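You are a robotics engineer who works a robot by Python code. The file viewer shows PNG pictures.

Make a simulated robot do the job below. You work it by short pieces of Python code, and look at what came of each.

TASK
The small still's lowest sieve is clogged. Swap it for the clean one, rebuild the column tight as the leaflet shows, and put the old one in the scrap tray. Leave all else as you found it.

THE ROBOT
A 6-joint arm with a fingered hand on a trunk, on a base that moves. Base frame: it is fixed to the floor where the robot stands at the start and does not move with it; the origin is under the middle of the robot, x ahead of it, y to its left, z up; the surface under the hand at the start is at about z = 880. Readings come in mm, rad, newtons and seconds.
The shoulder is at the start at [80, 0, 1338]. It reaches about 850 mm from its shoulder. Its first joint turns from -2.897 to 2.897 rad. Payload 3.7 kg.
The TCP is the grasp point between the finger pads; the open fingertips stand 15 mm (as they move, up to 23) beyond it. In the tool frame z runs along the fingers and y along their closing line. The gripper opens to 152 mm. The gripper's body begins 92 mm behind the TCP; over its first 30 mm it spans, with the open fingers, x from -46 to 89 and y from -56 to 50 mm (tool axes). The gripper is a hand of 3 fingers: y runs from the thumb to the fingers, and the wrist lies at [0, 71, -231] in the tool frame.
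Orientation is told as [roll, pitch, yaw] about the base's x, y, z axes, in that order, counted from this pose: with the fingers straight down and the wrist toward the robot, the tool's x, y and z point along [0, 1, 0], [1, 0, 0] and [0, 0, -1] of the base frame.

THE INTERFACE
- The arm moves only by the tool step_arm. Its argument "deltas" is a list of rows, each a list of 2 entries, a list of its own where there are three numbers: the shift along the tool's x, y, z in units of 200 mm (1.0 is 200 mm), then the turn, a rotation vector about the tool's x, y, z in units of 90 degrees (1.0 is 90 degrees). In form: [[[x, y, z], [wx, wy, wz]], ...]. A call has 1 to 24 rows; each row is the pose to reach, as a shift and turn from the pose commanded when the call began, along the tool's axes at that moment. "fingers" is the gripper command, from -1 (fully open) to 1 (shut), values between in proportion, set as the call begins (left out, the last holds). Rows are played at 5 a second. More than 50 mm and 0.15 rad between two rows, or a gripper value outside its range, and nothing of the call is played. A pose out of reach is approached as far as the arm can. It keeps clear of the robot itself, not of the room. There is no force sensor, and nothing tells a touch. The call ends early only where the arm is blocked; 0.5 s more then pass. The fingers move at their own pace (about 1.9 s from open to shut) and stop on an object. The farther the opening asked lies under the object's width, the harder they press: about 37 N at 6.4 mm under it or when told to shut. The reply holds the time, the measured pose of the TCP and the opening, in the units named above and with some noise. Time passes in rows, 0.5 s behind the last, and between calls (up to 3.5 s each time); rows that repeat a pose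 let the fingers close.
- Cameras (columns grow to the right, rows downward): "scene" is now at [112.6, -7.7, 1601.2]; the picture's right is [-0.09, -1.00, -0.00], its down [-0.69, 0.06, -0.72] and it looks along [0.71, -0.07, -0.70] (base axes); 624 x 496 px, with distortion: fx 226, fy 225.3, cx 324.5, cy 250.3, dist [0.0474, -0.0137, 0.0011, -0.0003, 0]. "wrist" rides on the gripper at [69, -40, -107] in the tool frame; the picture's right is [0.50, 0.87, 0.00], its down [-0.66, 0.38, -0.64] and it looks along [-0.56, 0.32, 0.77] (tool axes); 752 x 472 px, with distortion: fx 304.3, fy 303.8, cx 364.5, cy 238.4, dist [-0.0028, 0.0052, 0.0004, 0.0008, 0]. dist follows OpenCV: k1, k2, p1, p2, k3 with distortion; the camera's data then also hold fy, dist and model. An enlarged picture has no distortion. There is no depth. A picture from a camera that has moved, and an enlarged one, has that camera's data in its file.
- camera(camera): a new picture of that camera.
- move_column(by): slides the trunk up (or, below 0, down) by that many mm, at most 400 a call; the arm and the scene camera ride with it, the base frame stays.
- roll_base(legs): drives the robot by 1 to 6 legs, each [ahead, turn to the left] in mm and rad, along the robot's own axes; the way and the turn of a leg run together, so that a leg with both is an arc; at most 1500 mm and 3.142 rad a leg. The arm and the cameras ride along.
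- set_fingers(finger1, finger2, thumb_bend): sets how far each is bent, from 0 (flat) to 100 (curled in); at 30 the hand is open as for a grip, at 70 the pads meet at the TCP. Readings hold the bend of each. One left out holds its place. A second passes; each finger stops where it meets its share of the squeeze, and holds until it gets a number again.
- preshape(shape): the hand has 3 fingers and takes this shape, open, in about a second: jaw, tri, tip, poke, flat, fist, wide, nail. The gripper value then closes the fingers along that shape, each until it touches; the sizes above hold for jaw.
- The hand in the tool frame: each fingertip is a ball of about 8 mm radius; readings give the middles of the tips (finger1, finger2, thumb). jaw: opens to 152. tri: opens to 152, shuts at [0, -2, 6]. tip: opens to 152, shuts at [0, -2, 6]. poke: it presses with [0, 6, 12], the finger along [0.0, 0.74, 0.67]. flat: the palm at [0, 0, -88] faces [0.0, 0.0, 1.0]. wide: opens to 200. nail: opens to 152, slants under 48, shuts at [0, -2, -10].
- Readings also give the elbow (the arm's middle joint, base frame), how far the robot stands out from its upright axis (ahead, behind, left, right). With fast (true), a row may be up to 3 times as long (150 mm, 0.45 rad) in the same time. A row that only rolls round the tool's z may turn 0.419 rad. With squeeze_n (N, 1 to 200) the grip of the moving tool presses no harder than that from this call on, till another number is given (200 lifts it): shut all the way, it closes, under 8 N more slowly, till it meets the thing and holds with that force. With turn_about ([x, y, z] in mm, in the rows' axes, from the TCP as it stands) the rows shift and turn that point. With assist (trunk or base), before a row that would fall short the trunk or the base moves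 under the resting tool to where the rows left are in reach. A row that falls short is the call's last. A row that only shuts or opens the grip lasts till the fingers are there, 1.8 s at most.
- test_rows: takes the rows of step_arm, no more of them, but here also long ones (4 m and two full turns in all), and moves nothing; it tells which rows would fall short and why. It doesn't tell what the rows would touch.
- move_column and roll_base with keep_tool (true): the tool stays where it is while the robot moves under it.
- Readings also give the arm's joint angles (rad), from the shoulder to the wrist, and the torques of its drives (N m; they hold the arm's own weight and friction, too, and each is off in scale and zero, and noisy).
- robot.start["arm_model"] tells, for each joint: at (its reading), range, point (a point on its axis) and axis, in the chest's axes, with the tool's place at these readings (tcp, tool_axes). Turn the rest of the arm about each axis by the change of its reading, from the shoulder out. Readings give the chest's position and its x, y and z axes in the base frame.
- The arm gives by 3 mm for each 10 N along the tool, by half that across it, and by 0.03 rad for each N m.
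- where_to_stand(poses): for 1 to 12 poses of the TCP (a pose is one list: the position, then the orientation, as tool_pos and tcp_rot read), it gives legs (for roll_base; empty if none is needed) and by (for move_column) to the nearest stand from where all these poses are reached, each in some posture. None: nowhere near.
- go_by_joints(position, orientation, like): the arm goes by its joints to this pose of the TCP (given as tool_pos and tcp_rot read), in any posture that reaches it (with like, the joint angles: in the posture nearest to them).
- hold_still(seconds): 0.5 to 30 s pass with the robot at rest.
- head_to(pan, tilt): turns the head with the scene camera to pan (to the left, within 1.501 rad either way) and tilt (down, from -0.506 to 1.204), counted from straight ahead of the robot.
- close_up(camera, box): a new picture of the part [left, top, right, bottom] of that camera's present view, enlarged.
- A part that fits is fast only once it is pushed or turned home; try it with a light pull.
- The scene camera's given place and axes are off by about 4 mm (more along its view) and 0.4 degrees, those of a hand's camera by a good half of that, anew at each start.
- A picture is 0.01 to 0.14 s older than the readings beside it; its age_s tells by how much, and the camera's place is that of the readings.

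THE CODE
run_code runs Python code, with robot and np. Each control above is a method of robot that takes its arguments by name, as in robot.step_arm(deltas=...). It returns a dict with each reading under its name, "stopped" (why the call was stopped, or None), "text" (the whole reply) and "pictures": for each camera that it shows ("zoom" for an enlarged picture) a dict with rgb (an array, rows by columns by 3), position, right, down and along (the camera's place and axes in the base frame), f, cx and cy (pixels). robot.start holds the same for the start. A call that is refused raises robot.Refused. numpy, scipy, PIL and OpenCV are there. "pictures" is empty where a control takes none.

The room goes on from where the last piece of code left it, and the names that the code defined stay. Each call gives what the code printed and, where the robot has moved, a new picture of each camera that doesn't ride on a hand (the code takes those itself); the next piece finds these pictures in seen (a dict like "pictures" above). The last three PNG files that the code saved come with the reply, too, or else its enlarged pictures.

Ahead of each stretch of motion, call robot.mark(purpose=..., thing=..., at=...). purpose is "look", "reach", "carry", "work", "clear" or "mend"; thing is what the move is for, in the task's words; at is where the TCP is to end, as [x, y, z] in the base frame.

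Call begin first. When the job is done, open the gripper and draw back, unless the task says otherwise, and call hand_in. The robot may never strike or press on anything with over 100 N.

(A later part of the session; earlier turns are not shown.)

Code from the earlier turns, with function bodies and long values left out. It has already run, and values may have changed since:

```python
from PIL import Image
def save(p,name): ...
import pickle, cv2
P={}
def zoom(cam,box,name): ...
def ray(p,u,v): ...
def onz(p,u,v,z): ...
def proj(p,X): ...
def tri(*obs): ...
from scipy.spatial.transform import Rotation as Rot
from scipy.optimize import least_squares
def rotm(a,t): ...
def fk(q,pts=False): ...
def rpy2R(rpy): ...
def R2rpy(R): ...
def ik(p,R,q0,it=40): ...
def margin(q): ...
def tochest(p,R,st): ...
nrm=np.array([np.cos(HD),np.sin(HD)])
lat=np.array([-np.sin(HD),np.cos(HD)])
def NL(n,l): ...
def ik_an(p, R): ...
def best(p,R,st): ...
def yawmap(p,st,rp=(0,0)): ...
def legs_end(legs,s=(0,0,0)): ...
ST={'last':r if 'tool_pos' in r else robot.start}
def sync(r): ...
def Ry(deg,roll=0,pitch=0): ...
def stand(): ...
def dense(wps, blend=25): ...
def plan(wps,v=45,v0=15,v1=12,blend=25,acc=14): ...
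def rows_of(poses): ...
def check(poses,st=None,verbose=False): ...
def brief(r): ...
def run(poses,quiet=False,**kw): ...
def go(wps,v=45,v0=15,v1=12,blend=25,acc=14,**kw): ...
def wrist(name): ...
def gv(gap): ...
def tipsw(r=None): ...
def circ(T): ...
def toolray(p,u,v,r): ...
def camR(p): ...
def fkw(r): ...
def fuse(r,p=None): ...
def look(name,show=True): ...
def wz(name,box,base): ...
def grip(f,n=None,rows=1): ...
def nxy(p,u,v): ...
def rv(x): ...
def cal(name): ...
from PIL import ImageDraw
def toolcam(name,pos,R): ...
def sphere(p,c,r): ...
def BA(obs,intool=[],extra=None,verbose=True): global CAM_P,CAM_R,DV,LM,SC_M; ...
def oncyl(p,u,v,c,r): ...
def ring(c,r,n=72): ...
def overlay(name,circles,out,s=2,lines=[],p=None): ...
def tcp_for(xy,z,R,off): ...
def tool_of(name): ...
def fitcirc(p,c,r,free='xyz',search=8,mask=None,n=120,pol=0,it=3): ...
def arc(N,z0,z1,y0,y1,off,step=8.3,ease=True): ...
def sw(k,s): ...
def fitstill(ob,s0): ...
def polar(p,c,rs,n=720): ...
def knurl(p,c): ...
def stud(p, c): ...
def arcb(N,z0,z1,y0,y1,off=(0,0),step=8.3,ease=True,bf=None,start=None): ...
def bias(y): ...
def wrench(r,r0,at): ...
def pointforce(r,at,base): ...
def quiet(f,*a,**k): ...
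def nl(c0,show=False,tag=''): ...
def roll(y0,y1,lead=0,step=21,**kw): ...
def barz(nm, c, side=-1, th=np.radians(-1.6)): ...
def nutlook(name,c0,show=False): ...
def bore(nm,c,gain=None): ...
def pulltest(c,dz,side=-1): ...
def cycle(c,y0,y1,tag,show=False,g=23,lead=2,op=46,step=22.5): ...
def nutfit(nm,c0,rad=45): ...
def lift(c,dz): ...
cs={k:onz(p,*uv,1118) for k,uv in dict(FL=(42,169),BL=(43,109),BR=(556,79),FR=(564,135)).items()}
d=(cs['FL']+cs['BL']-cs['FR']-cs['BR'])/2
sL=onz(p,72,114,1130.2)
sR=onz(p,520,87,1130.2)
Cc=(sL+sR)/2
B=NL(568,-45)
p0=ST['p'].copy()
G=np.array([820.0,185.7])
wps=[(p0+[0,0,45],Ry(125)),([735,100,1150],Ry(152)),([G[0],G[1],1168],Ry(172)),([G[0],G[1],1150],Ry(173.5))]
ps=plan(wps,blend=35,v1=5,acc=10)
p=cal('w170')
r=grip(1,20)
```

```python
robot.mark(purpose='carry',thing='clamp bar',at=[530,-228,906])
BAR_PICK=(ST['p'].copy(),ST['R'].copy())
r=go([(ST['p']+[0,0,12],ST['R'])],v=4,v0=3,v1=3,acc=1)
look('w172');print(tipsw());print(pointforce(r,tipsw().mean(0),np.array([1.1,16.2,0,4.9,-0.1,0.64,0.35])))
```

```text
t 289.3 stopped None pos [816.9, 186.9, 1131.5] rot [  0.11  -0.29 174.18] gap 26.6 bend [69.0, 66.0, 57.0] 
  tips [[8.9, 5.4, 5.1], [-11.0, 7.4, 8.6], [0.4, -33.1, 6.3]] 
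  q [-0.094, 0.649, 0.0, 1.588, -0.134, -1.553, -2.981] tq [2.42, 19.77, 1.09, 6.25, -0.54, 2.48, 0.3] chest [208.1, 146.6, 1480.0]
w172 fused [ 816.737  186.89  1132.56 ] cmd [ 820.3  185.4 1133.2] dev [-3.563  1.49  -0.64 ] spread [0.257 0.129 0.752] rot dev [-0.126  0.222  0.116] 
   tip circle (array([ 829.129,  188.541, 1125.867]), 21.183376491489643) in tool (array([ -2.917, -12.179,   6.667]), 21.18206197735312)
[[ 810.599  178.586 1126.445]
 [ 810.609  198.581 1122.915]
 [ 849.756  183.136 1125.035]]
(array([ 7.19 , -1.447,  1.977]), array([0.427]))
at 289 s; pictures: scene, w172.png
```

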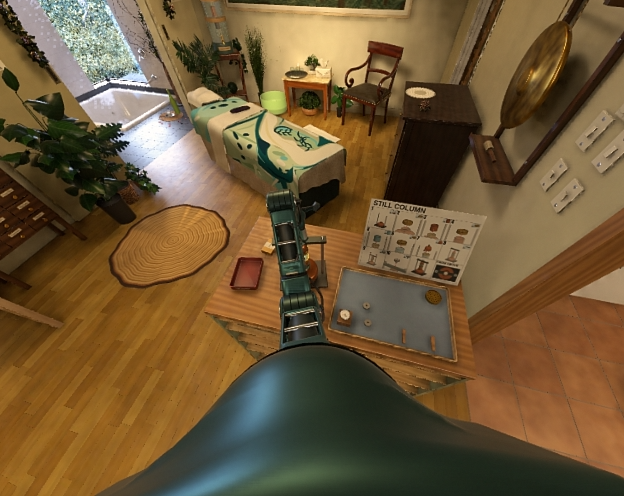

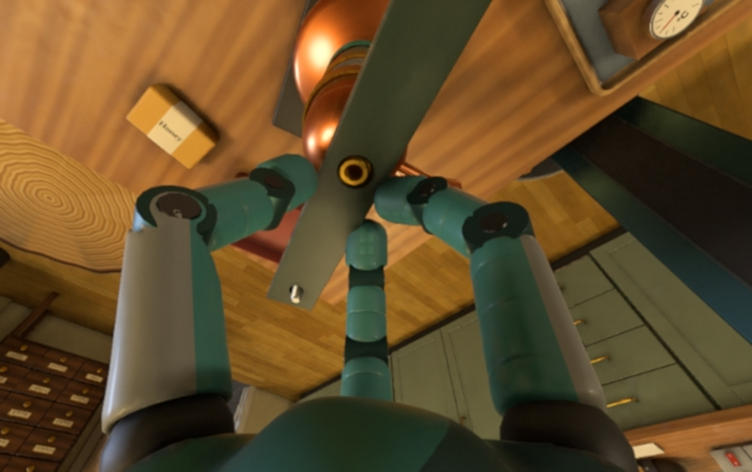

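```python
wz('w172_z',[260,130,440,320],'w172')
robot.mark(purpose='mend',thing='clamp bar',at=[820,186,1122])
r=run([(BAR_PICK[0]+[-1.5,0.5,8],ST['R']),(BAR_PICK[0]+[-2,0.5,4],ST['R']),(BAR_PICK[0]+[-2,0.5,2],ST['R'])])
r=grip(gv(70))
r=run([(BAR_PICK[0]+[-0.5,-3,0],ST['R']),(BAR_PICK[0]+[-0.5,-5,-1.0],ST['R'])])
look('w173');wz('w173_z',[260,130,440,330],'w173')
```

```text
t 290.4 stopped None pos [814.7, 187.1, 1127.3] rot [  0.23   0.4  174.18] gap 28.4 bend [72.0, 70.0, 56.0] 
  tips [[6.5, 3.5, 2.5], [-6.9, 4.1, 5.9], [-0.9, -34.5, 5.9]] 
  q [-0.096, 0.634, 0.0, 1.592, -0.134, -1.534, -2.979] tq [2.35, 14.35, 1.26, 2.96, -0.55, 1.53, 0.27] chest [205.1, 145.3, 1479.0]
t 292.4 stopped None pos [817.5, 185.8, 1123.4] rot [  0.06   0.29 174.01] gap 70.8 bend [51.0, 51.0, 51.0] 
  tips [[37.9, 22.4, 6.1], [-37.9, 23.0, 6.5], [-0.5, -44.4, 6.3]] 
  q [-0.094, 0.63, 0.0, 1.585, -0.136, -1.524, -2.976] tq [0.94, 15.65, 1.19, 4.88, -0.14, 0.59, 0.42] chest [208.8, 144.9, 1478.9]
t 293.2 stopped None pos [820.2, 180.2, 1121.4] rot [  0.06   0.29 174.01] gap 70.6 bend [51.0, 51.0, 51.0] 
  tips [[37.9, 22.4, 6.1], [-37.9, 23.0, 6.5], [-0.5, -44.4, 6.3]] 
  q [-0.082, 0.632, 0.0, 1.573, -0.129, -1.513, -2.985] tq [0.71, 15.72, 1.55, 5.09, -0.1, 0.46, 0.38] chest [209.1, 144.8, 1478.9]
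w173 fused [ 820.274  180.263 1121.403] cmd [ 819.8  180.4 1120.2] dev [ 0.474 -0.137  1.203] spread [0.439 0.722 0.545] rot dev [-0.142 -0.253 -0.026] 
   tip circle (array([ 820.466,  180.412, 1115.102]), 44.25428597773446) in tool (array([-0.181, -0.146,  6.3  ]), 44.254808411951686)
at 293 s; pictures: scene, w172_z.png, w173.png, w173_z.png
```

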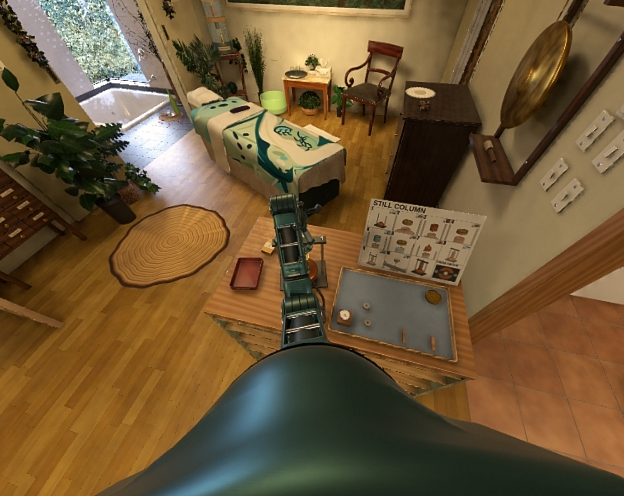

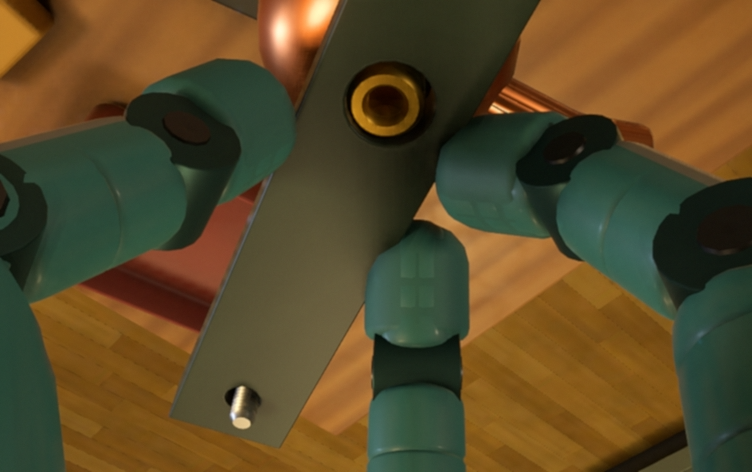

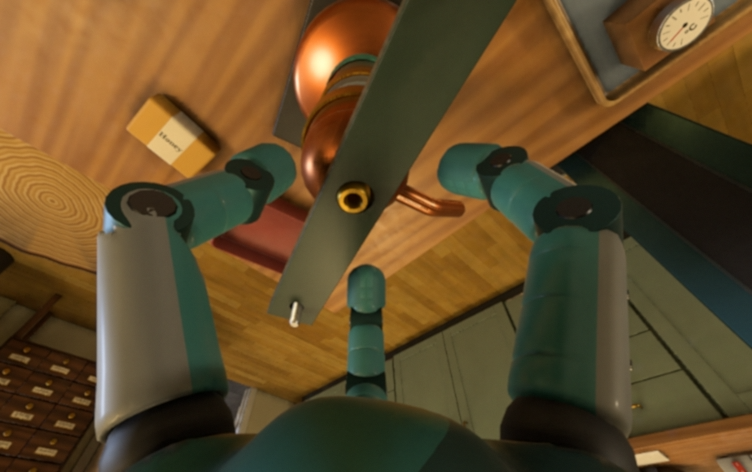

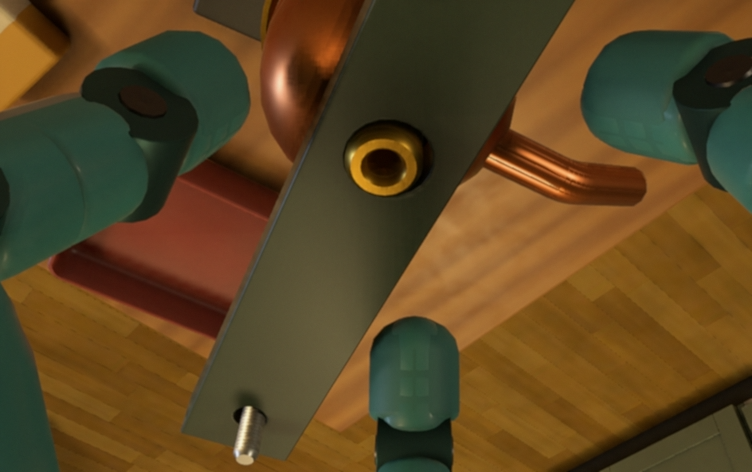

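```python
r=run([(ST['p']+[-0.5,0,-1.2],ST['R'])],quiet=True)
r=robot.set_fingers(finger1=63.4,finger2=62.2,thumb_bend=63);ST['last']=r;brief(r)
look('w174');print(tipsw());BB=np.array([1.0,16.0,0,4.9,-0.1,0.6,0.37]);print(pointforce(r,tipsw().mean(0),BB))
wz('w174_z',[260,130,440,330],'w174')
```

```text
t 295.0 stopped None pos [821.6, 180.8, 1121.2] rot [  0.34   0.46 174.18] gap 30.0 bend [60.0, 58.0, 63.0] 
  tips [[23.0, 12.3, 7.5], [-25.0, 15.5, 8.2], [0.3, -25.7, 7.6]] 
  q [-0.084, 0.63, 0.0, 1.576, -0.129, -1.508, -2.99] tq [0.44, 14.17, 1.36, 3.99, -0.06, -0.77, 0.44] chest [209.4, 145.5, 1479.2]
w174 fused [ 820.937  180.582 1121.102] cmd [ 819.3  180.4 1119. ] dev [1.637 0.182 2.102] spread [0.493 0.28  0.255] rot dev [-0.378 -0.463  0.24 ] 
   tip circle (array([ 819.835,  182.491, 1113.326]), 27.137518313108494) in tool (array([-1.836,  1.356,  7.767]), 27.140463131177473)
[[ 807.085  159.116 1113.74 ]
 [ 808.777  207.187 1112.726]
 [ 847.192  177.844 1113.808]]
(array([-5.57 ,  0.537, -0.362]), array([3.617]))
at 295 s; pictures: scene, w174.png, w174_z.png
```

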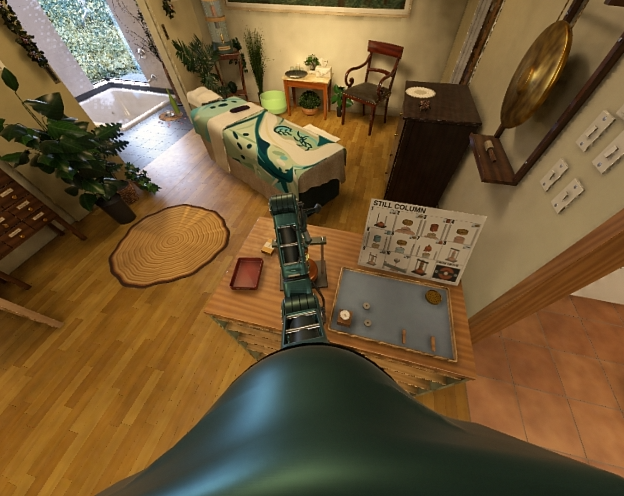

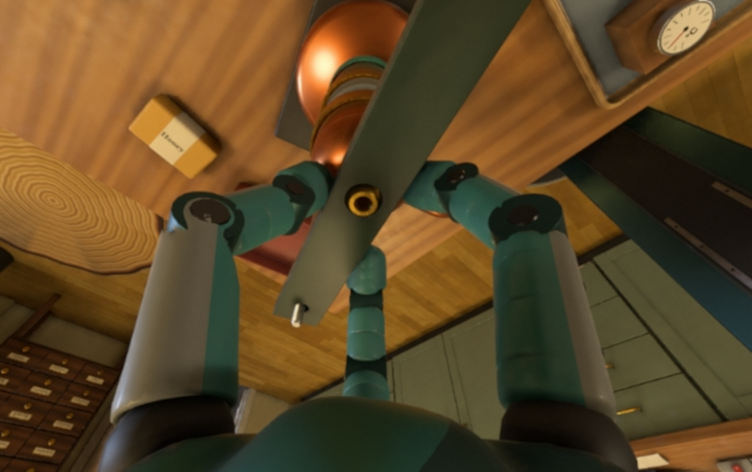

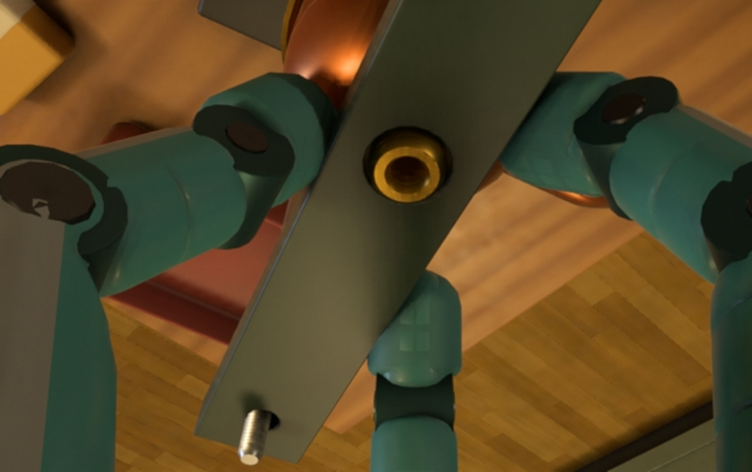

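```python
robot.mark(purpose='carry',thing='clamp bar',at=[530,-228,906])
p0=ST['p']+[3.0,0,0];BAR_PICK=(p0.copy(),ST['R'].copy());R=ST['R']
r=run([(p0+[0,0,0.5],R),(p0+[0,0,3],R),(p0+[0,0,7],R),(p0+[0,0,11],R),(p0+[0,0,14],R)])
look('w175');print(tipsw());print(pointforce(r,tipsw().mean(0),BB))
wz('w175_z',[260,130,440,330],'w175')
```

```text
t 296.3 stopped None pos [822.9, 179.6, 1131.5] rot [  0.     0.23 174.12] gap 28.1 bend [61.0, 58.0, 63.0] 
  tips [[20.8, 12.0, 7.4], [-25.0, 15.5, 8.2], [-0.2, -24.9, 7.4]] 
  q [-0.08, 0.656, 0.0, 1.578, -0.124, -1.541, -2.991] tq [0.94, 16.98, 0.94, 6.18, -0.19, 0.26, 0.45] chest [209.3, 145.5, 1479.2]
w175 fused [ 822.838  180.073 1132.509] cmd [ 822.3  180.4 1133. ] dev [ 0.538 -0.327 -0.491] spread [0.558 0.341 0.734] rot dev [-0.041 -0.212  0.114] 
   tip circle (array([ 822.031,  183.232, 1124.839]), 26.210680568016905) in tool (array([-3.063,  1.155,  7.667]), 26.211463668452446)
[[ 808.862  160.135 1124.052]
 [ 810.075  206.053 1123.238]
 [ 847.719  177.246 1124.2  ]]
(array([-2.666,  0.24 ,  4.421]), array([3.73]))
at 296 s; pictures: scene, w175.png, w175_z.png
```

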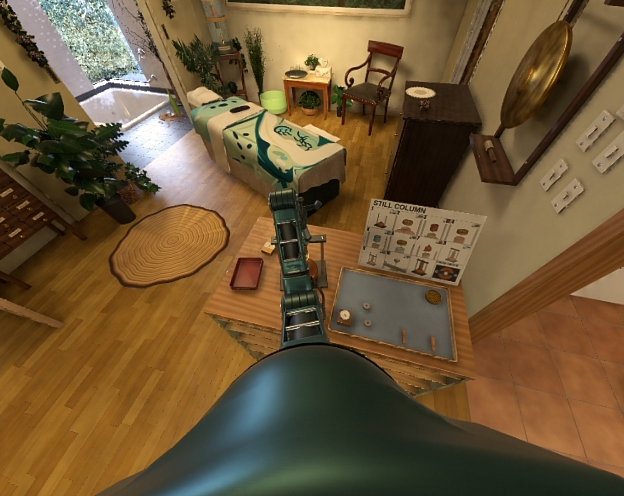

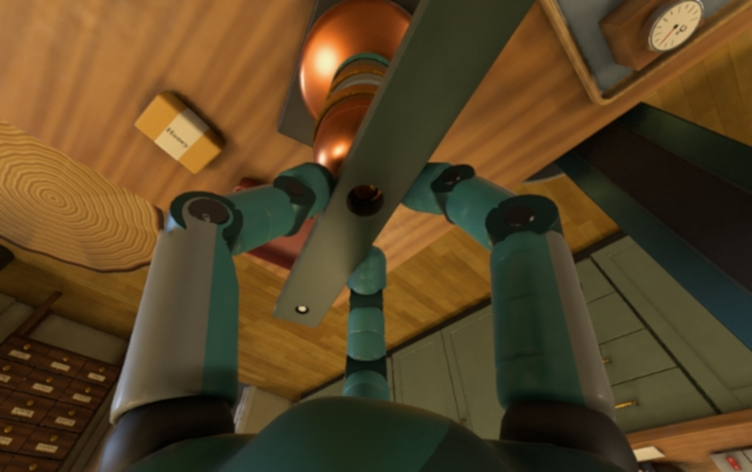

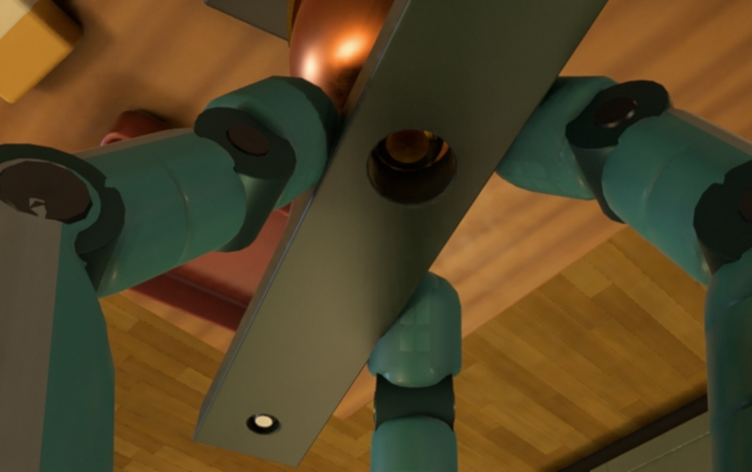

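```python
r=run([(p0+[0.3,0,19],R),(p0+[0.5,0,25],R),(p0+[0.5,0,32],Ry(173.7)),(p0+[0,0,39],Ry(173))])
look('w176');print(tipsw());print(pointforce(r,tipsw().mean(0),BB))
wz('w176_z',[260,130,440,340],'w176');wz('w176_y',[330,0,560,170],'w176')
```

```text
t 297.5 stopped None pos [822.6, 178.7, 1159.1] rot [  0.06   0.23 172.98] gap 28.1 bend [61.0, 58.0, 63.0] 
  tips [[20.8, 12.0, 7.4], [-25.0, 15.5, 8.2], [-0.2, -24.9, 7.4]] 
  q [-0.082, 0.698, 0.0, 1.609, -0.136, -1.614, -2.985] tq [1.3, 17.32, 1.22, 4.82, -0.25, 0.56, 0.26] chest [210.0, 144.5, 1479.5]
w176 fused [ 822.694  178.858 1159.719] cmd [ 822.3  180.4 1158. ] dev [ 0.394 -1.542  1.719] spread [0.227 0.115 0.456] rot dev [-0.055 -0.261  0.032] 
   tip circle (array([ 821.953,  182.029, 1152.048]), 26.210470304678953) in tool (array([-3.063,  1.155,  7.667]), 26.211463668452446)
[[ 808.175  159.513 1151.673]
 [ 810.305  205.396 1150.813]
 [ 847.366  175.843 1151.799]]
(array([-0.528, -0.785,  1.382]), array([2.139]))
at 298 s; pictures: scene, w176.png, w176_z.png, w176_y.png
```

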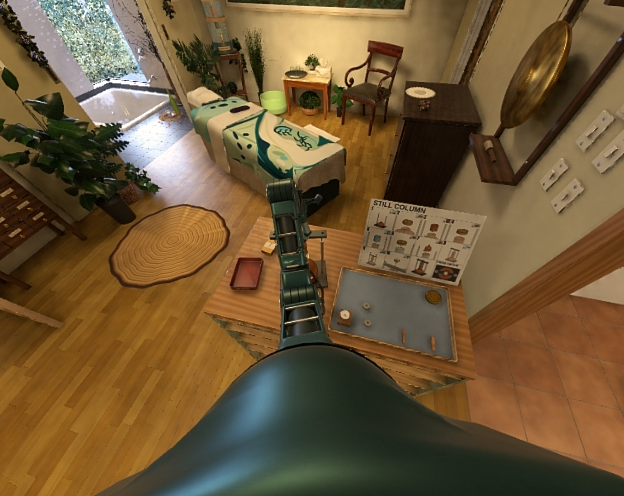

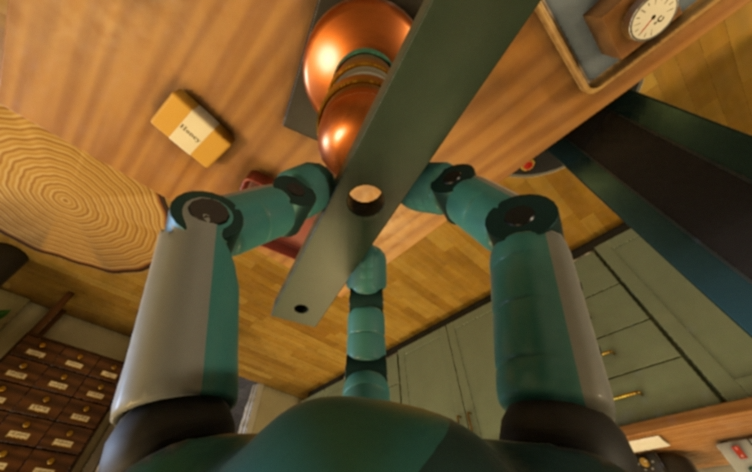

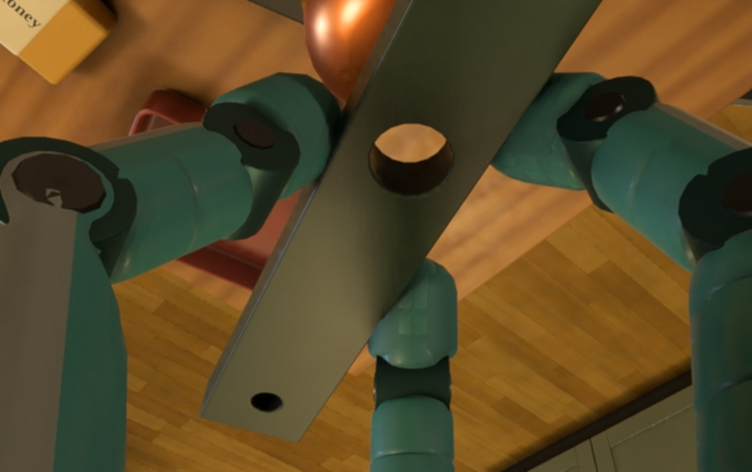

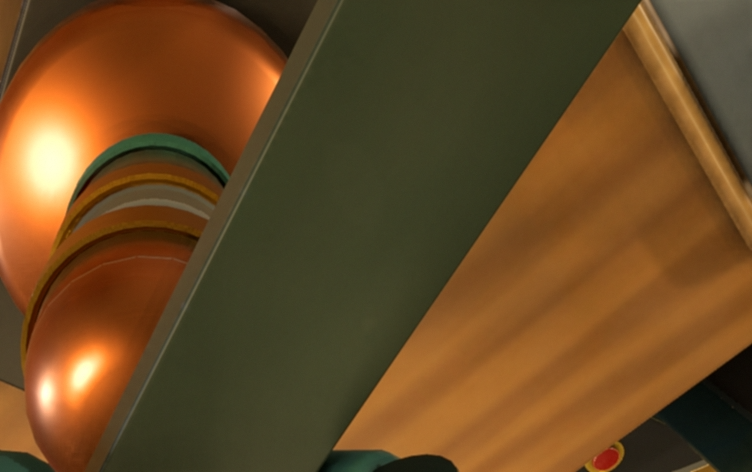

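```python
def edgefit(cams,model,x0,prior,search=(8,4,3)):
    # model(x) -> points (N,3), tangents (N,3); cams: pictures in the same frame
    x=np.array(x0,float);G_=[cv2.GaussianBlur(p['rgb'].astype(np.float32),(0,0),0.8) for p in cams]
    for sr in search:
        X,T=model(x);D=[]
        for p,g in zip(cams,G_):
            uv=proj(p,X);tg=proj(p,X+0.1*T)-uv;nn=np.stack([tg[:,1],-tg[:,0]],1);nn/=np.linalg.norm(nn,axis=1)[:,None]
            s=np.arange(-sr,sr+.01,0.25);Q=(uv[:,None]+s[None,:,None]*nn[:,None]).astype(np.float32)
            v=cv2.remap(g,Q[...,0],Q[...,1],cv2.INTER_LINEAR,borderMode=cv2.BORDER_REPLICATE)
            d=np.linalg.norm(v[:,4:]-v[:,:-4],axis=2);E=uv+s[2:-2][d.argmax(1)][:,None]*nn
            ok=(d.max(1)>3)&(uv[:,0]>3)&(uv[:,0]<g.shape[1]-3)&(uv[:,1]>3)&(uv[:,1]<g.shape[0]-3);D.append((E,nn,ok))
        def f(y):
            Xy=model(y)[0];return np.r_[np.concatenate([((proj(p,Xy)-E)*nn).sum(1)[ok] for p,(E,nn,ok) in zip(cams,D)]),(y-x0)/prior]
        so=least_squares(f,x,loss='cauchy',f_scale=1.0);x=so.x
    rr=np.abs(so.fun[:-len(x)]);return x,round(float(np.median(rr)),2),round(float((rr<1.5).mean()),2),len(rr)
def circpts(c,r,n=40,a0=0,a1=360):
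    t=np.radians(np.linspace(a0,a1,n,endpoint=False));return np.array(c,float)+r*np.stack([np.cos(t),np.sin(t),0*t],1),np.stack([-np.sin(t),np.cos(t),0*t],1)
def linepts(a,b,n=20):
    a=np.array(a,float);b=np.array(b,float);return a+np.linspace(0,1,n)[:,None]*(b-a),np.tile((b-a)/np.linalg.norm(b-a),(n,1))
def cat(*l): return np.vstack([a for a,b in l]),np.vstack([b for a,b in l])
# bar frame = tool-like axes: x along the bar, y to the fingers, z down, origin on its top face
def barmodel(x):
    hw,rc,re=x[6:9]
    X,T=cat(circpts([0,0,0],rc,50),circpts([-81.9,0,0],re,30),linepts([-92,hw,0],[70,hw,0],70),linepts([-95.8,-11,0],[-95.8,11,0],12),linepts([-92,-hw+.5,0],[70,-hw+.5,0],30))
    R=rv(x[3:6]);return X@R.T+x[:3],T@R.T
def tcam(nm): return toolcam(nm,CAM_P,CAM_R)
def onzt(nm,u,v,z): return onz(tcam(nm),u,v,z)
a=onzt('w176_z',411,160,3.2);b=onzt('w176_z',267,402,3.2);print(a,b,np.linalg.norm(a-b))
ang=np.arctan2((a-b)[1],(a-b)[0])
xb=edgefit([tcam('w176_z'),tcam('w176_y')],barmodel,np.r_[a,0,0,ang,13.9,7.9,3.7],np.array([3,3,3,.05,.05,.1,.3,.3,.3]),search=(14,8,4,3));print(xb,np.degrees(xb[0][3:6]))
def showfit(p,X,out):
    im=Image.fromarray(p['rgb']);dr=ImageDraw.Draw(im)
    for u in proj(p,X): dr.ellipse([u[0]-1,u[1]-1,u[0]+1,u[1]+1],fill='cyan')
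    im.save(out)
showfit(tcam('w176_z'),barmodel(xb[0])[0],'a.png');BAR_IN=xb[0].copy()
```

```text
[ 8.846 -5.758  3.2  ] [-75.226  -0.669   3.2  ] 84.22643714354778
(array([ 7.945, -5.485,  4.417,  0.051, -0.028, -0.047, 14.404,  8.17 ,  3.915]), 0.39, 0.9, 202) [ 2.921 -1.606 -2.714]
at 298 s; pictures: a.png
```

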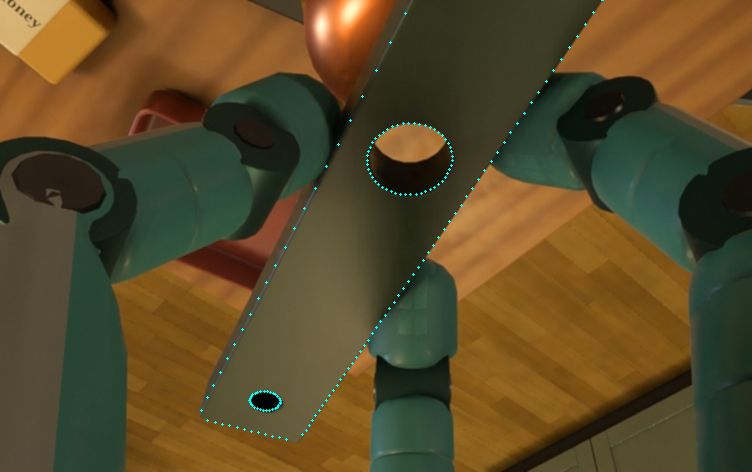

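```python
PSI=-22.0;R=Ry(PSI);tB=tcp_for(NL(566,-35),0,R,(8,-5.5))
wps=[([715,115,1150],Ry(152)),([610,-90,1030],Ry(90)),([tB[0]+8,tB[1]+12,945],Ry(22)),([tB[0],tB[1],919],Ry(-15)),([tB[0],tB[1],914],R)]
ps=plan(wps,blend=35,v0=10,acc=10,v1=5);print(len(ps),check(ps[1:]),check([([tB[0],tB[1],905],R)]),tB)
tr=robot.test_rows(deltas=rows_of(ps[::2][:23]+ps[-1:]));print(tr['text'])
check(ps[-12:],verbose=True)
```

```text
30 0.061 0.245 [ 526.004 -226.522    0.   ]
would fall short: row 14 (row 14: joint 6 at its end (1 is at the shoulder); short by 7.0 mm and 3.979 rad; another posture of the arm reaches the last pose; with assist the robot looks for a place from which the rows are in reach)
fingertips at the last pose, as now bent (base frame): [[547.0, -213.0, 908.0], [532.0, -257.0, 907.0], [505.0, -218.0, 907.0]]
[ 558.73  -174.008  972.655] [ 0.  0. 44.] [ 0.711  0.37   0.     1.445 -0.721 -1.82  -1.656] 0.19
[ 550.311 -187.802  963.239] [ 0.  0. 37.] [ 0.751  0.405  0.     1.352 -0.713 -1.835 -1.548] 0.17
[ 541.892 -201.597  953.822] [ 0.  0. 29.] [ 0.793  0.446  0.     1.249 -0.697 -1.846 -1.435] 0.16
[ 535.065 -212.73   945.373] [ 0.  0. 22.] [ 0.827  0.49   0.     1.142 -0.673 -1.858 -1.316] 0.15
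[ 532.273 -217.119  939.373] [ 0.  0. 14.] [ 0.847  0.53   0.     1.05  -0.639 -1.884 -1.189] 0.12
[ 530.644 -219.562  934.079] [0. 0. 6.] [ 0.863  0.569  0.     0.959 -0.595 -1.909 -1.059] 0.1
[ 529.015 -222.005  928.785] [ 0.  0. -1.] [ 0.881  0.611  0.     0.86  -0.542 -1.923 -0.925] 0.08
[ 527.386 -224.448  923.492] [ 0.  0. -9.] [ 0.9    0.658  0.     0.751 -0.48  -1.923 -0.789] 0.08
[ 526.256 -226.145  919.367] [  0.   0. -14.] [ 0.915  0.699  0.     0.654 -0.427 -1.91  -0.681] 0.1
[ 526.004 -226.522  916.391] [  0.   0. -19.] [ 0.925  0.73   0.     0.579 -0.387 -1.894 -0.603] 0.11
[ 526.004 -226.522  914.598] [  0.   0. -21.] [ 0.93   0.751  0.     0.528 -0.361 -1.88  -0.555] 0.13
[ 526.004 -226.522  914.   ] [  0.   0. -22.] [ 0.932  0.759  0.     0.51  -0.353 -1.874 -0.539] 0.13
at 298 s; pictures: scene
```

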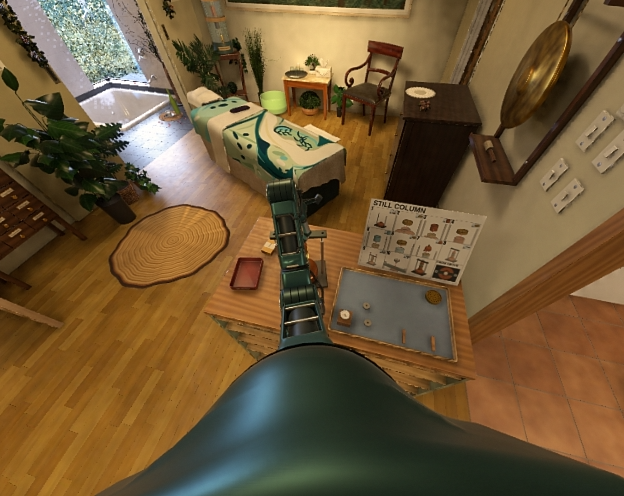

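```python
def rows_of(poses):
    out=[];prev=np.zeros(3)
    for p,R_ in poses:
        w=Rot.from_matrix(ST['R'].T@R_).as_rotvec();n=np.linalg.norm(w)
        if n>1e-6:
            w2=w-w/n*2*np.pi
            if np.linalg.norm(w2-prev)<np.linalg.norm(w-prev): w=w2
        prev=w;out.append([list(map(float,ST['R'].T@(p-ST['p'])/200)),list(map(float,w/(np.pi/2)))])
    return out
tr=robot.test_rows(deltas=rows_of(ps[::2][:23]+ps[-1:]));print(tr['text'])
if tr['text'].startswith('every'):
    r=run(ps)
    look('w177');print(tipsw())
    p=zoom('scene',[385,305,455,365],'s7_rest')
```

```text
every row is in reach
fingertips at the last pose, as now bent (base frame): [[547.0, -213.0, 908.0], [532.0, -257.0, 907.0], [505.0, -218.0, 907.0]]
t 304.3 stopped None pos [527.8, -227.7, 914.9] rot [ -0.29  -0.17 -21.66] gap 28.0 bend [61.0, 58.0, 63.0] 
  tips [[20.8, 12.0, 7.4], [-25.0, 15.5, 8.2], [-0.2, -24.9, 7.4]] 
  q [0.929, 0.766, 0.0, 0.496, -0.356, -1.866, -0.536] tq [1.56, 17.34, 1.43, 4.4, -0.25, -0.76, 0.38] chest [209.8, 144.8, 1478.7]
w177 fused [ 527.346 -228.137  914.288] cmd [ 526.004 -226.522  914.   ] dev [ 1.342 -1.615  0.288] spread [0.437 1.019 0.648] rot dev [-0.27   0.031  0.284] 
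   tip circle (array([ 527.282, -231.446,  906.629]), 26.212634388868246) in tool (array([-3.063,  1.155,  7.667]), 26.211463668452446)
[[ 546.636 -212.84   907.432]
 [ 532.987 -256.702  906.872]
 [ 504.591 -218.739  907.426]]
at 304 s; pictures: scene, w177.png, s7_rest.png
```

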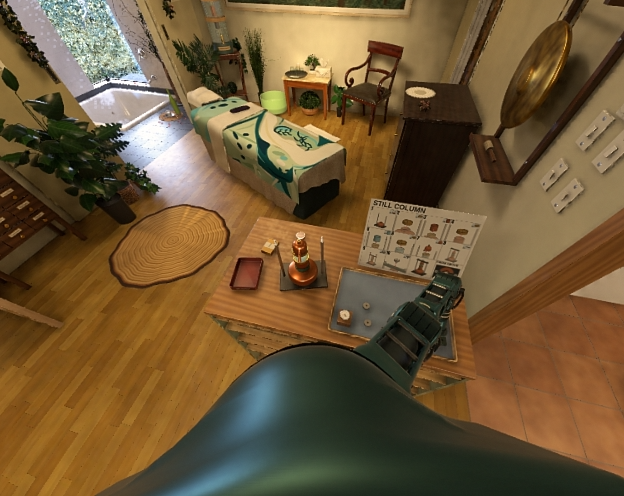

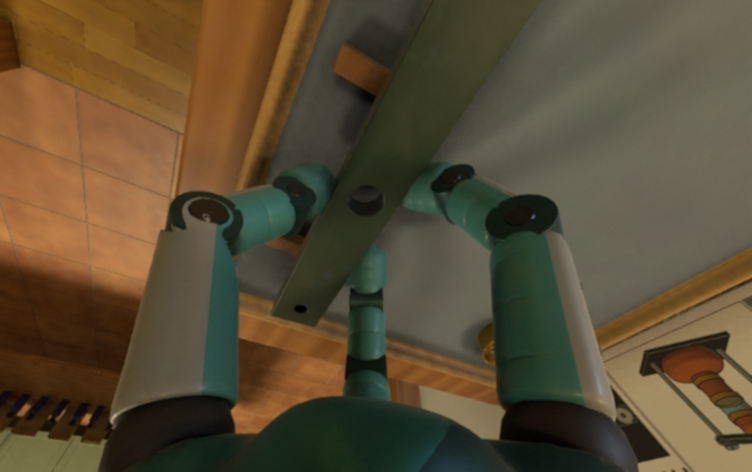

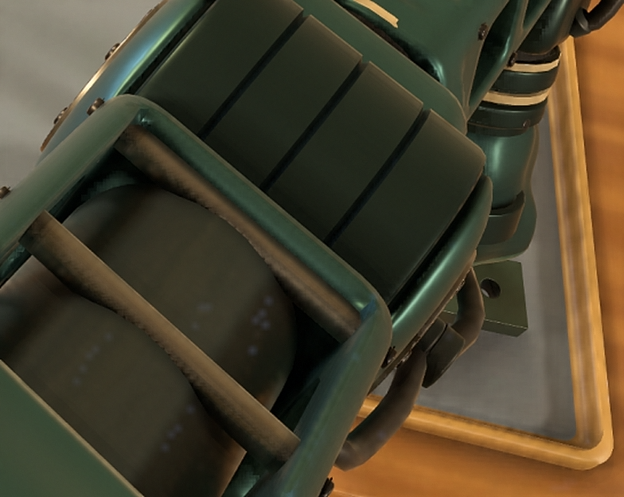

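```python
p=cal('w177')
for uv in ((333,69),(345,43),(270,243)): 
    X=onz(p,*uv,891.5);print('n %.1f l %.1f'%(X[:2]@nrm,X[:2]@lat))
B0=np.array(r['joint torques'])
r=run([(ST['p']+[-0.6,0.4,-4.5],R),(ST['p']+[-1,0.7,-8],R),(ST['p']+[-1,0.7,-10],R)])
look('w178');print(tipsw(),pointforce(r,tipsw().mean(0),B0))
```

```text
n 535.1 l 0.4
n 535.6 l 10.0
n 538.3 l -96.7
t 305.2 stopped None pos [527.5, -227.0, 905.4] rot [ -0.17  -0.17 -21.54] gap 28.0 bend [61.0, 58.0, 63.0] 
  tips [[20.8, 12.0, 7.4], [-25.0, 15.5, 8.2], [-0.2, -24.9, 7.4]] 
  q [0.927, 0.827, 0.0, 0.323, -0.346, -1.761, -0.496] tq [1.2, 17.11, 0.63, 3.17, -0.33, -0.6, 0.34] chest [209.7, 144.9, 1478.7]
w178 fused [ 527.34  -226.313  904.623] cmd [ 525.004 -225.822  904.   ] dev [ 2.335 -0.491  0.623] spread [0.358 0.528 0.624] rot dev [-0.214  0.003  0.385] 
   tip circle (array([ 527.285, -229.615,  896.963]), 26.21244177772798) in tool (array([-3.063,  1.155,  7.667]), 26.211463668452446)
[[ 546.312 -212.088  897.974]
 [ 532.751 -255.977  897.322]
 [ 504.279 -218.072  897.926]] (array([-0.211,  0.066, -2.315]), array([6.821]))
at 305 s; pictures: scene, w178.png
```

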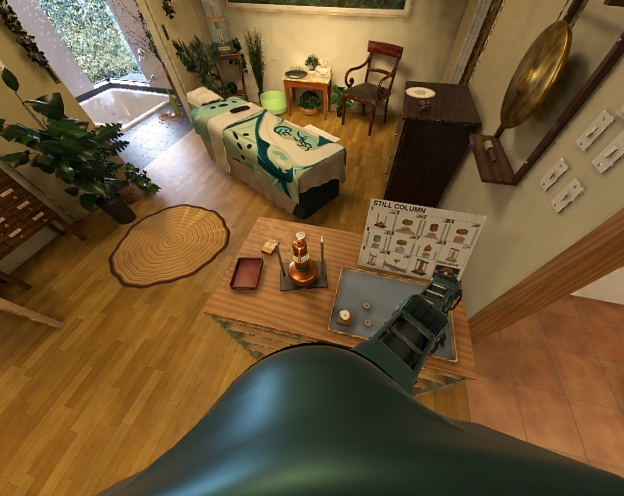

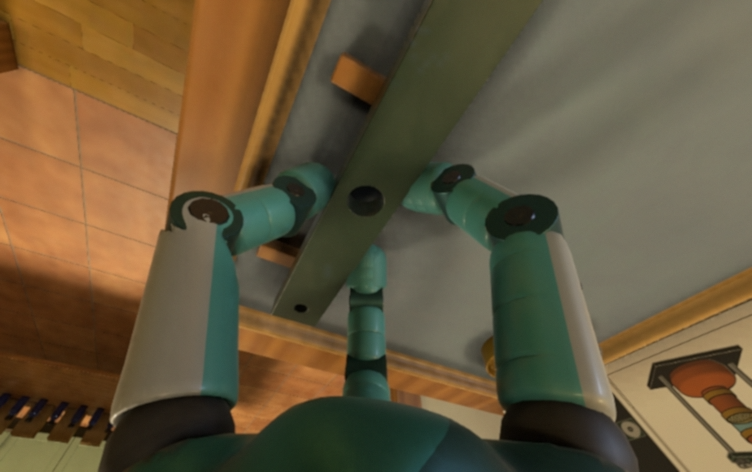

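```python
robot.mark(purpose='clear',thing='clamp bar',at=[527,-225,940])
r=robot.set_fingers(finger1=53.5,finger2=53,thumb_bend=57);ST['last']=r;brief(r)
look('w179');print(tipsw());BAR_REST=(ST['p'].copy(),ST['R'].copy())
wz('w179_z',[260,130,440,340],'w179');wz('w179_y',[330,0,560,170],'w179')
a=onzt('w179_z',411,160,4);xb=edgefit([tcam('w179_z'),tcam('w179_y')],barmodel,np.r_[BAR_IN[:3],0,0,BAR_IN[5],14.2,8.1,3.9],np.array([3,3,3,.005,.005,.1,.3,.3,.3]),search=(20,10,4,3));print(xb,np.degrees(xb[0][3:6]))
showfit(tcam('w179_z'),barmodel(xb[0])[0],'a.png')
p=zoom('scene',[272,222,332,290],'s8_still')
```

```text
t 306.4 stopped None pos [527.3, -227.1, 905.7] rot [ -0.17  -0.17 -21.54] gap 50.9 bend [53.0, 53.0, 56.0] 
  tips [[34.6, 20.0, 5.7], [-34.6, 19.7, 6.7], [0.2, -35.1, 5.7]] 
  q [0.927, 0.827, 0.0, 0.325, -0.346, -1.763, -0.497] tq [0.58, 17.24, 1.12, 3.92, -0.26, -0.55, 0.31] chest [209.5, 145.0, 1478.7]
w179 fused [ 527.226 -226.412  904.994] cmd [ 525.004 -225.822  904.   ] dev [ 2.221 -0.59   0.994] spread [0.253 0.525 0.539] rot dev [-0.208 -0.002  0.389] 
   tip circle (array([ 530.291, -227.571,  898.963]), 38.369616841213265) in tool (array([0.072, 3.268, 6.033]), 38.36849190964125)
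[[ 558.618 -202.284  899.956]
 [ 532.93  -266.543  899.163]
 [ 494.735 -214.047  899.894]]
(array([ 9.171, -7.508,  3.215,  0.005,  0.001, -0.051, 14.081,  7.837,  3.843]), 0.31, 0.91, 202) [ 0.283  0.037 -2.91 ]
at 306 s; pictures: scene, w179_y.png, a.png, s8_still.png
```

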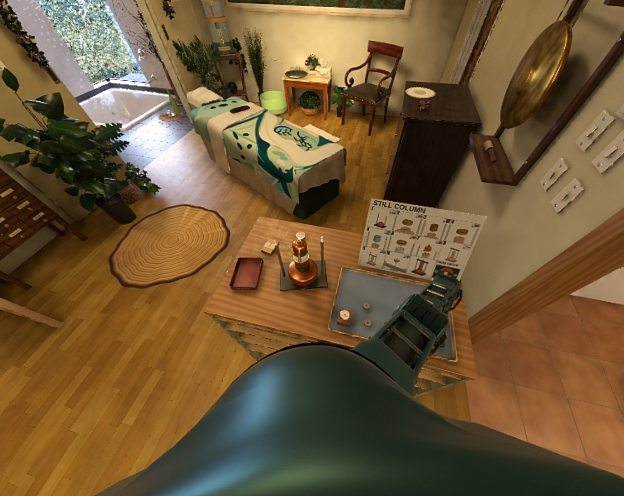

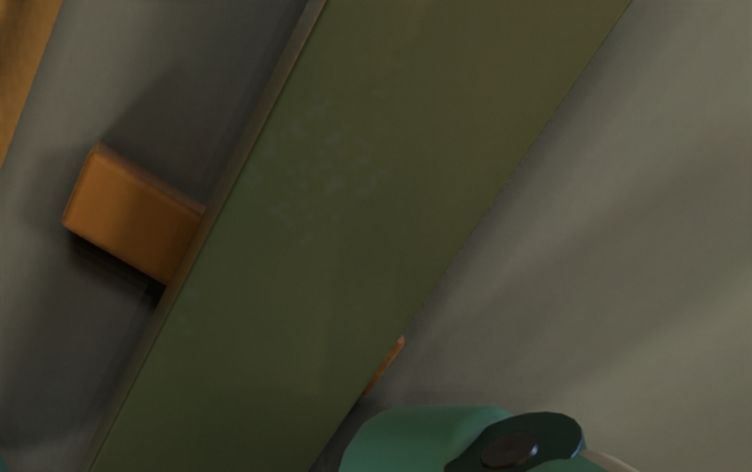

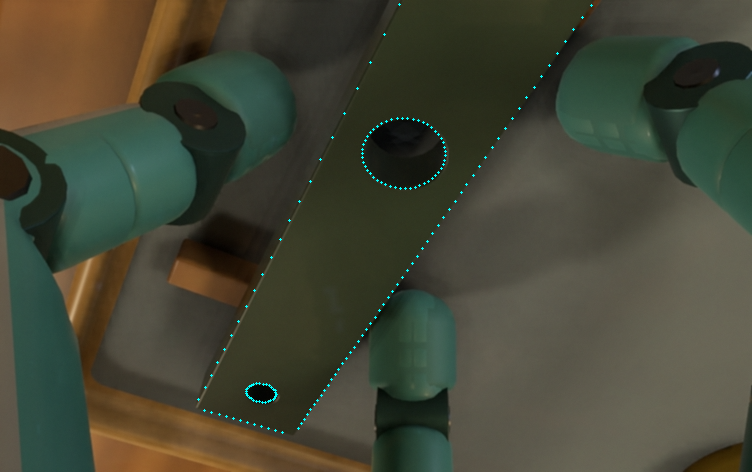

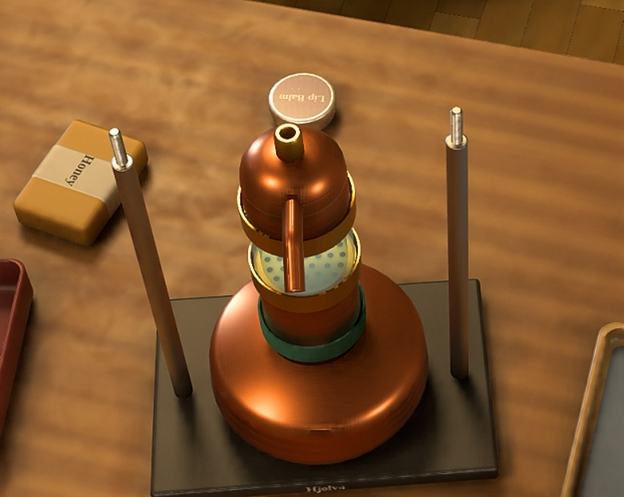

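```python
p=cal('s8_still')
sL=onz(p,114,131,1130.2);sR=onz(p,457,109.5,1130.2);nz=onz(p,288,132,1121);sp=onz(p,295,289,1081.6)
print(sL,sR,(sL+sR)/2,nz,sp,'spout az',np.degrees(np.arctan2(*(sp-nz)[1::-1]))%360)
C=((sL+sR)/2)[:2]
p0=ST['p'].copy()
wps=[(p0+[-2,1,22],Ry(-21)),([535,-205,952],Ry(22)),([660,-50,1085],Ry(92)),([770,95,1160],Ry(110)),([C[0]-0.5,C[1],1158],Ry(102)),([C[0]-0.5,C[1],1128],Ry(92))]
ps=plan(wps,blend=16,v0=8,acc=12,v1=6);print(len(ps),check(ps))
tr=robot.test_rows(deltas=rows_of(ps[::2][:23]+ps[-1:]));print(tr['text'])
if tr['text'].startswith('every') and check(ps)>0.01:
    robot.mark(purpose='reach',thing='glass with top sieve and cap',at=[float(C[0]),float(C[1]),1041])
    k=[i for i,(p_,_) in enumerate(ps) if p_[2]>935][0]
    r=run(ps[:len(ps)//2],quiet=True);r=run(ps[len(ps)//2:],fingers=gv(70))
    look('w180');wz('w180_z',[265,60,505,260],'w180')
```

```text
[ 831.687  253.012 1130.2  ] [ 827.461   88.892 1130.2  ] [ 829.574  170.952 1130.2  ] [ 829.849  171.004 1121.   ] [ 764.712  173.837 1081.6  ] spout az 177.51013834333952
27 0.017
every row is in reach
fingertips at the last pose, as now bent (base frame): [[794.0, 190.0, 1123.0], [864.0, 192.0, 1122.0], [831.0, 136.0, 1123.0]]
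t 312.7 stopped None pos [828.5, 171.2, 1128.5] rot [-0.23  0.52 91.9 ] gap 69.5 bend [52.0, 51.0, 52.0] 
  tips [[36.8, 21.9, 6.2], [-38.1, 21.9, 6.9], [0.1, -43.4, 6.0]] 
  q [-0.169, 0.902, 0.0, 1.04, -0.759, -1.941, -1.714] tq [1.29, 18.94, 1.29, 4.52, -0.46, 0.17, 0.33] chest [210.1, 145.6, 1479.1]
w180 fused [ 829.694  170.98  1128.182] cmd [ 829.074  170.952 1128.   ] dev [0.62  0.028 0.182] spread [0.848 0.175 0.858] rot dev [-0.47  -0.154 -0.061] 
   tip circle (array([ 830.36 ,  170.937, 1121.816]), 43.389234153885575) in tool (array([-0.65 , -0.015,  6.367]), 43.391091724021166)
at 313 s; pictures: scene, w180.png, w180_z.png
```

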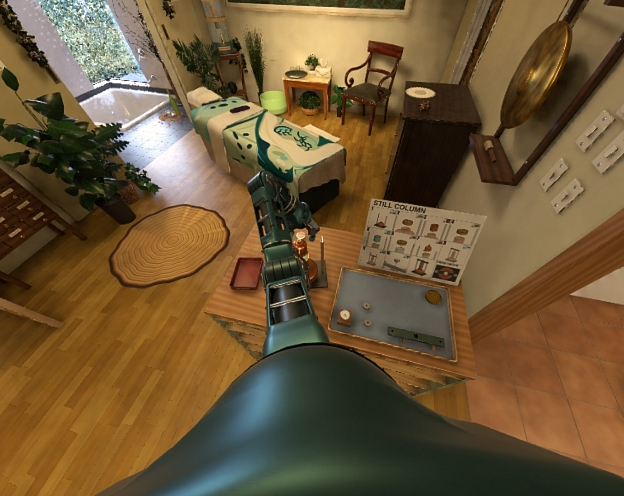

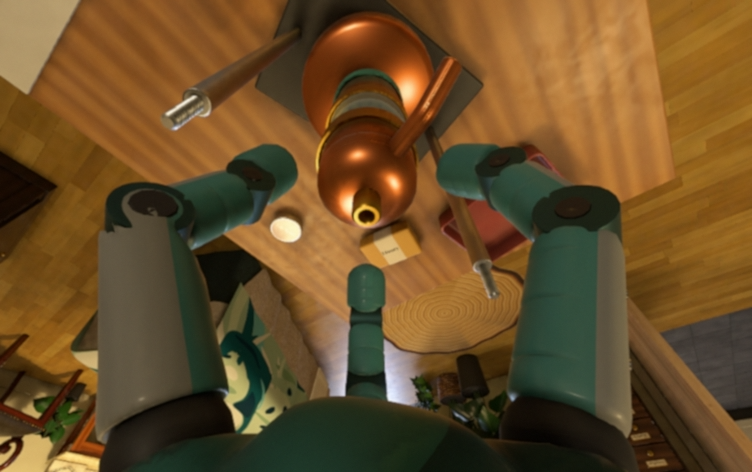

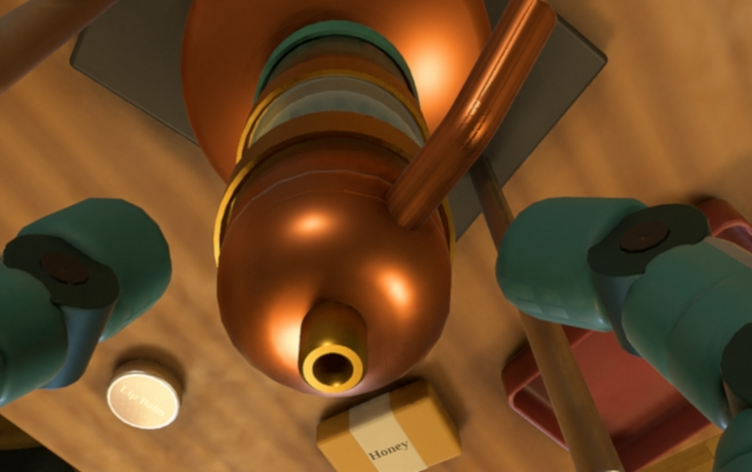

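```python
p=cal('w180');pz=cal('w180_z');tp_,tR_=P['w180']['tp'],P['w180']['tR']
def T_(X): return tR_.T@(np.array(X[:3])-tp_)
sR=onz(p,169,123,1130.2);sL=onz(p,494,296,1130.2);nz=onz(pz,333,369,1121);sp=onz(pz,535,5,1085)
print('studR',sR,T_(sR),'studL',sL,T_(sL),'nozzle',nz,T_(nz),'spout',sp,T_(sp))
az=np.degrees(np.arctan2(p['position'][1]-171,p['position'][0]-829.5))
m=lambda t:np.abs((t-az+180)%360-180)<95
cs=[]
for z in (1068.5,1021.5,971.5):
    x=fitcirc(pz,[829.5,171,z],29.3,'xy',search=6,mask=m);print(x,T_(x[0]));cs.append((x[0][:3],29.3))
overlay('w180_z',cs,'a.png')
for n,uv,xo in [('PIP',(152,203),10),('outer',(105,205),10),('outer2',(99,235),10)]:
    o_,d=ray(tcam('w180'),*uv);print(n,o_+d*(xo-o_[0])/d[0])
```

```text
studR [ 827.426   89.129 1130.2  ] [  5.033 -81.741  -1.352] studL [ 832.034  251.797 1130.2  ] [-5.08  80.672 -2.675] nozzle [ 830.098  171.049 1121.   ] [-0.389  0.115  7.183] spout [ 762.986  172.111 1085.   ] [66.736  3.745 42.992]
(array([ 830.752,  171.165, 1068.5  ,   29.3  ]), 0.79, 0.53) [-0.92   0.644 59.681]
(array([ 831.508,  171.529, 1021.5  ,   29.3  ]), 0.63, 0.75) [ -1.575   1.371 106.679]
(array([831.032, 171.478, 971.5  ,  29.3  ]), 0.88, 0.64) [ -0.977   1.751 156.676]
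PIP [ 10.    -65.694 -45.322]
outer [ 10.    -72.262 -51.123]
outer2 [ 10.    -68.604 -59.254]
at 313 s; pictures: a.png
```

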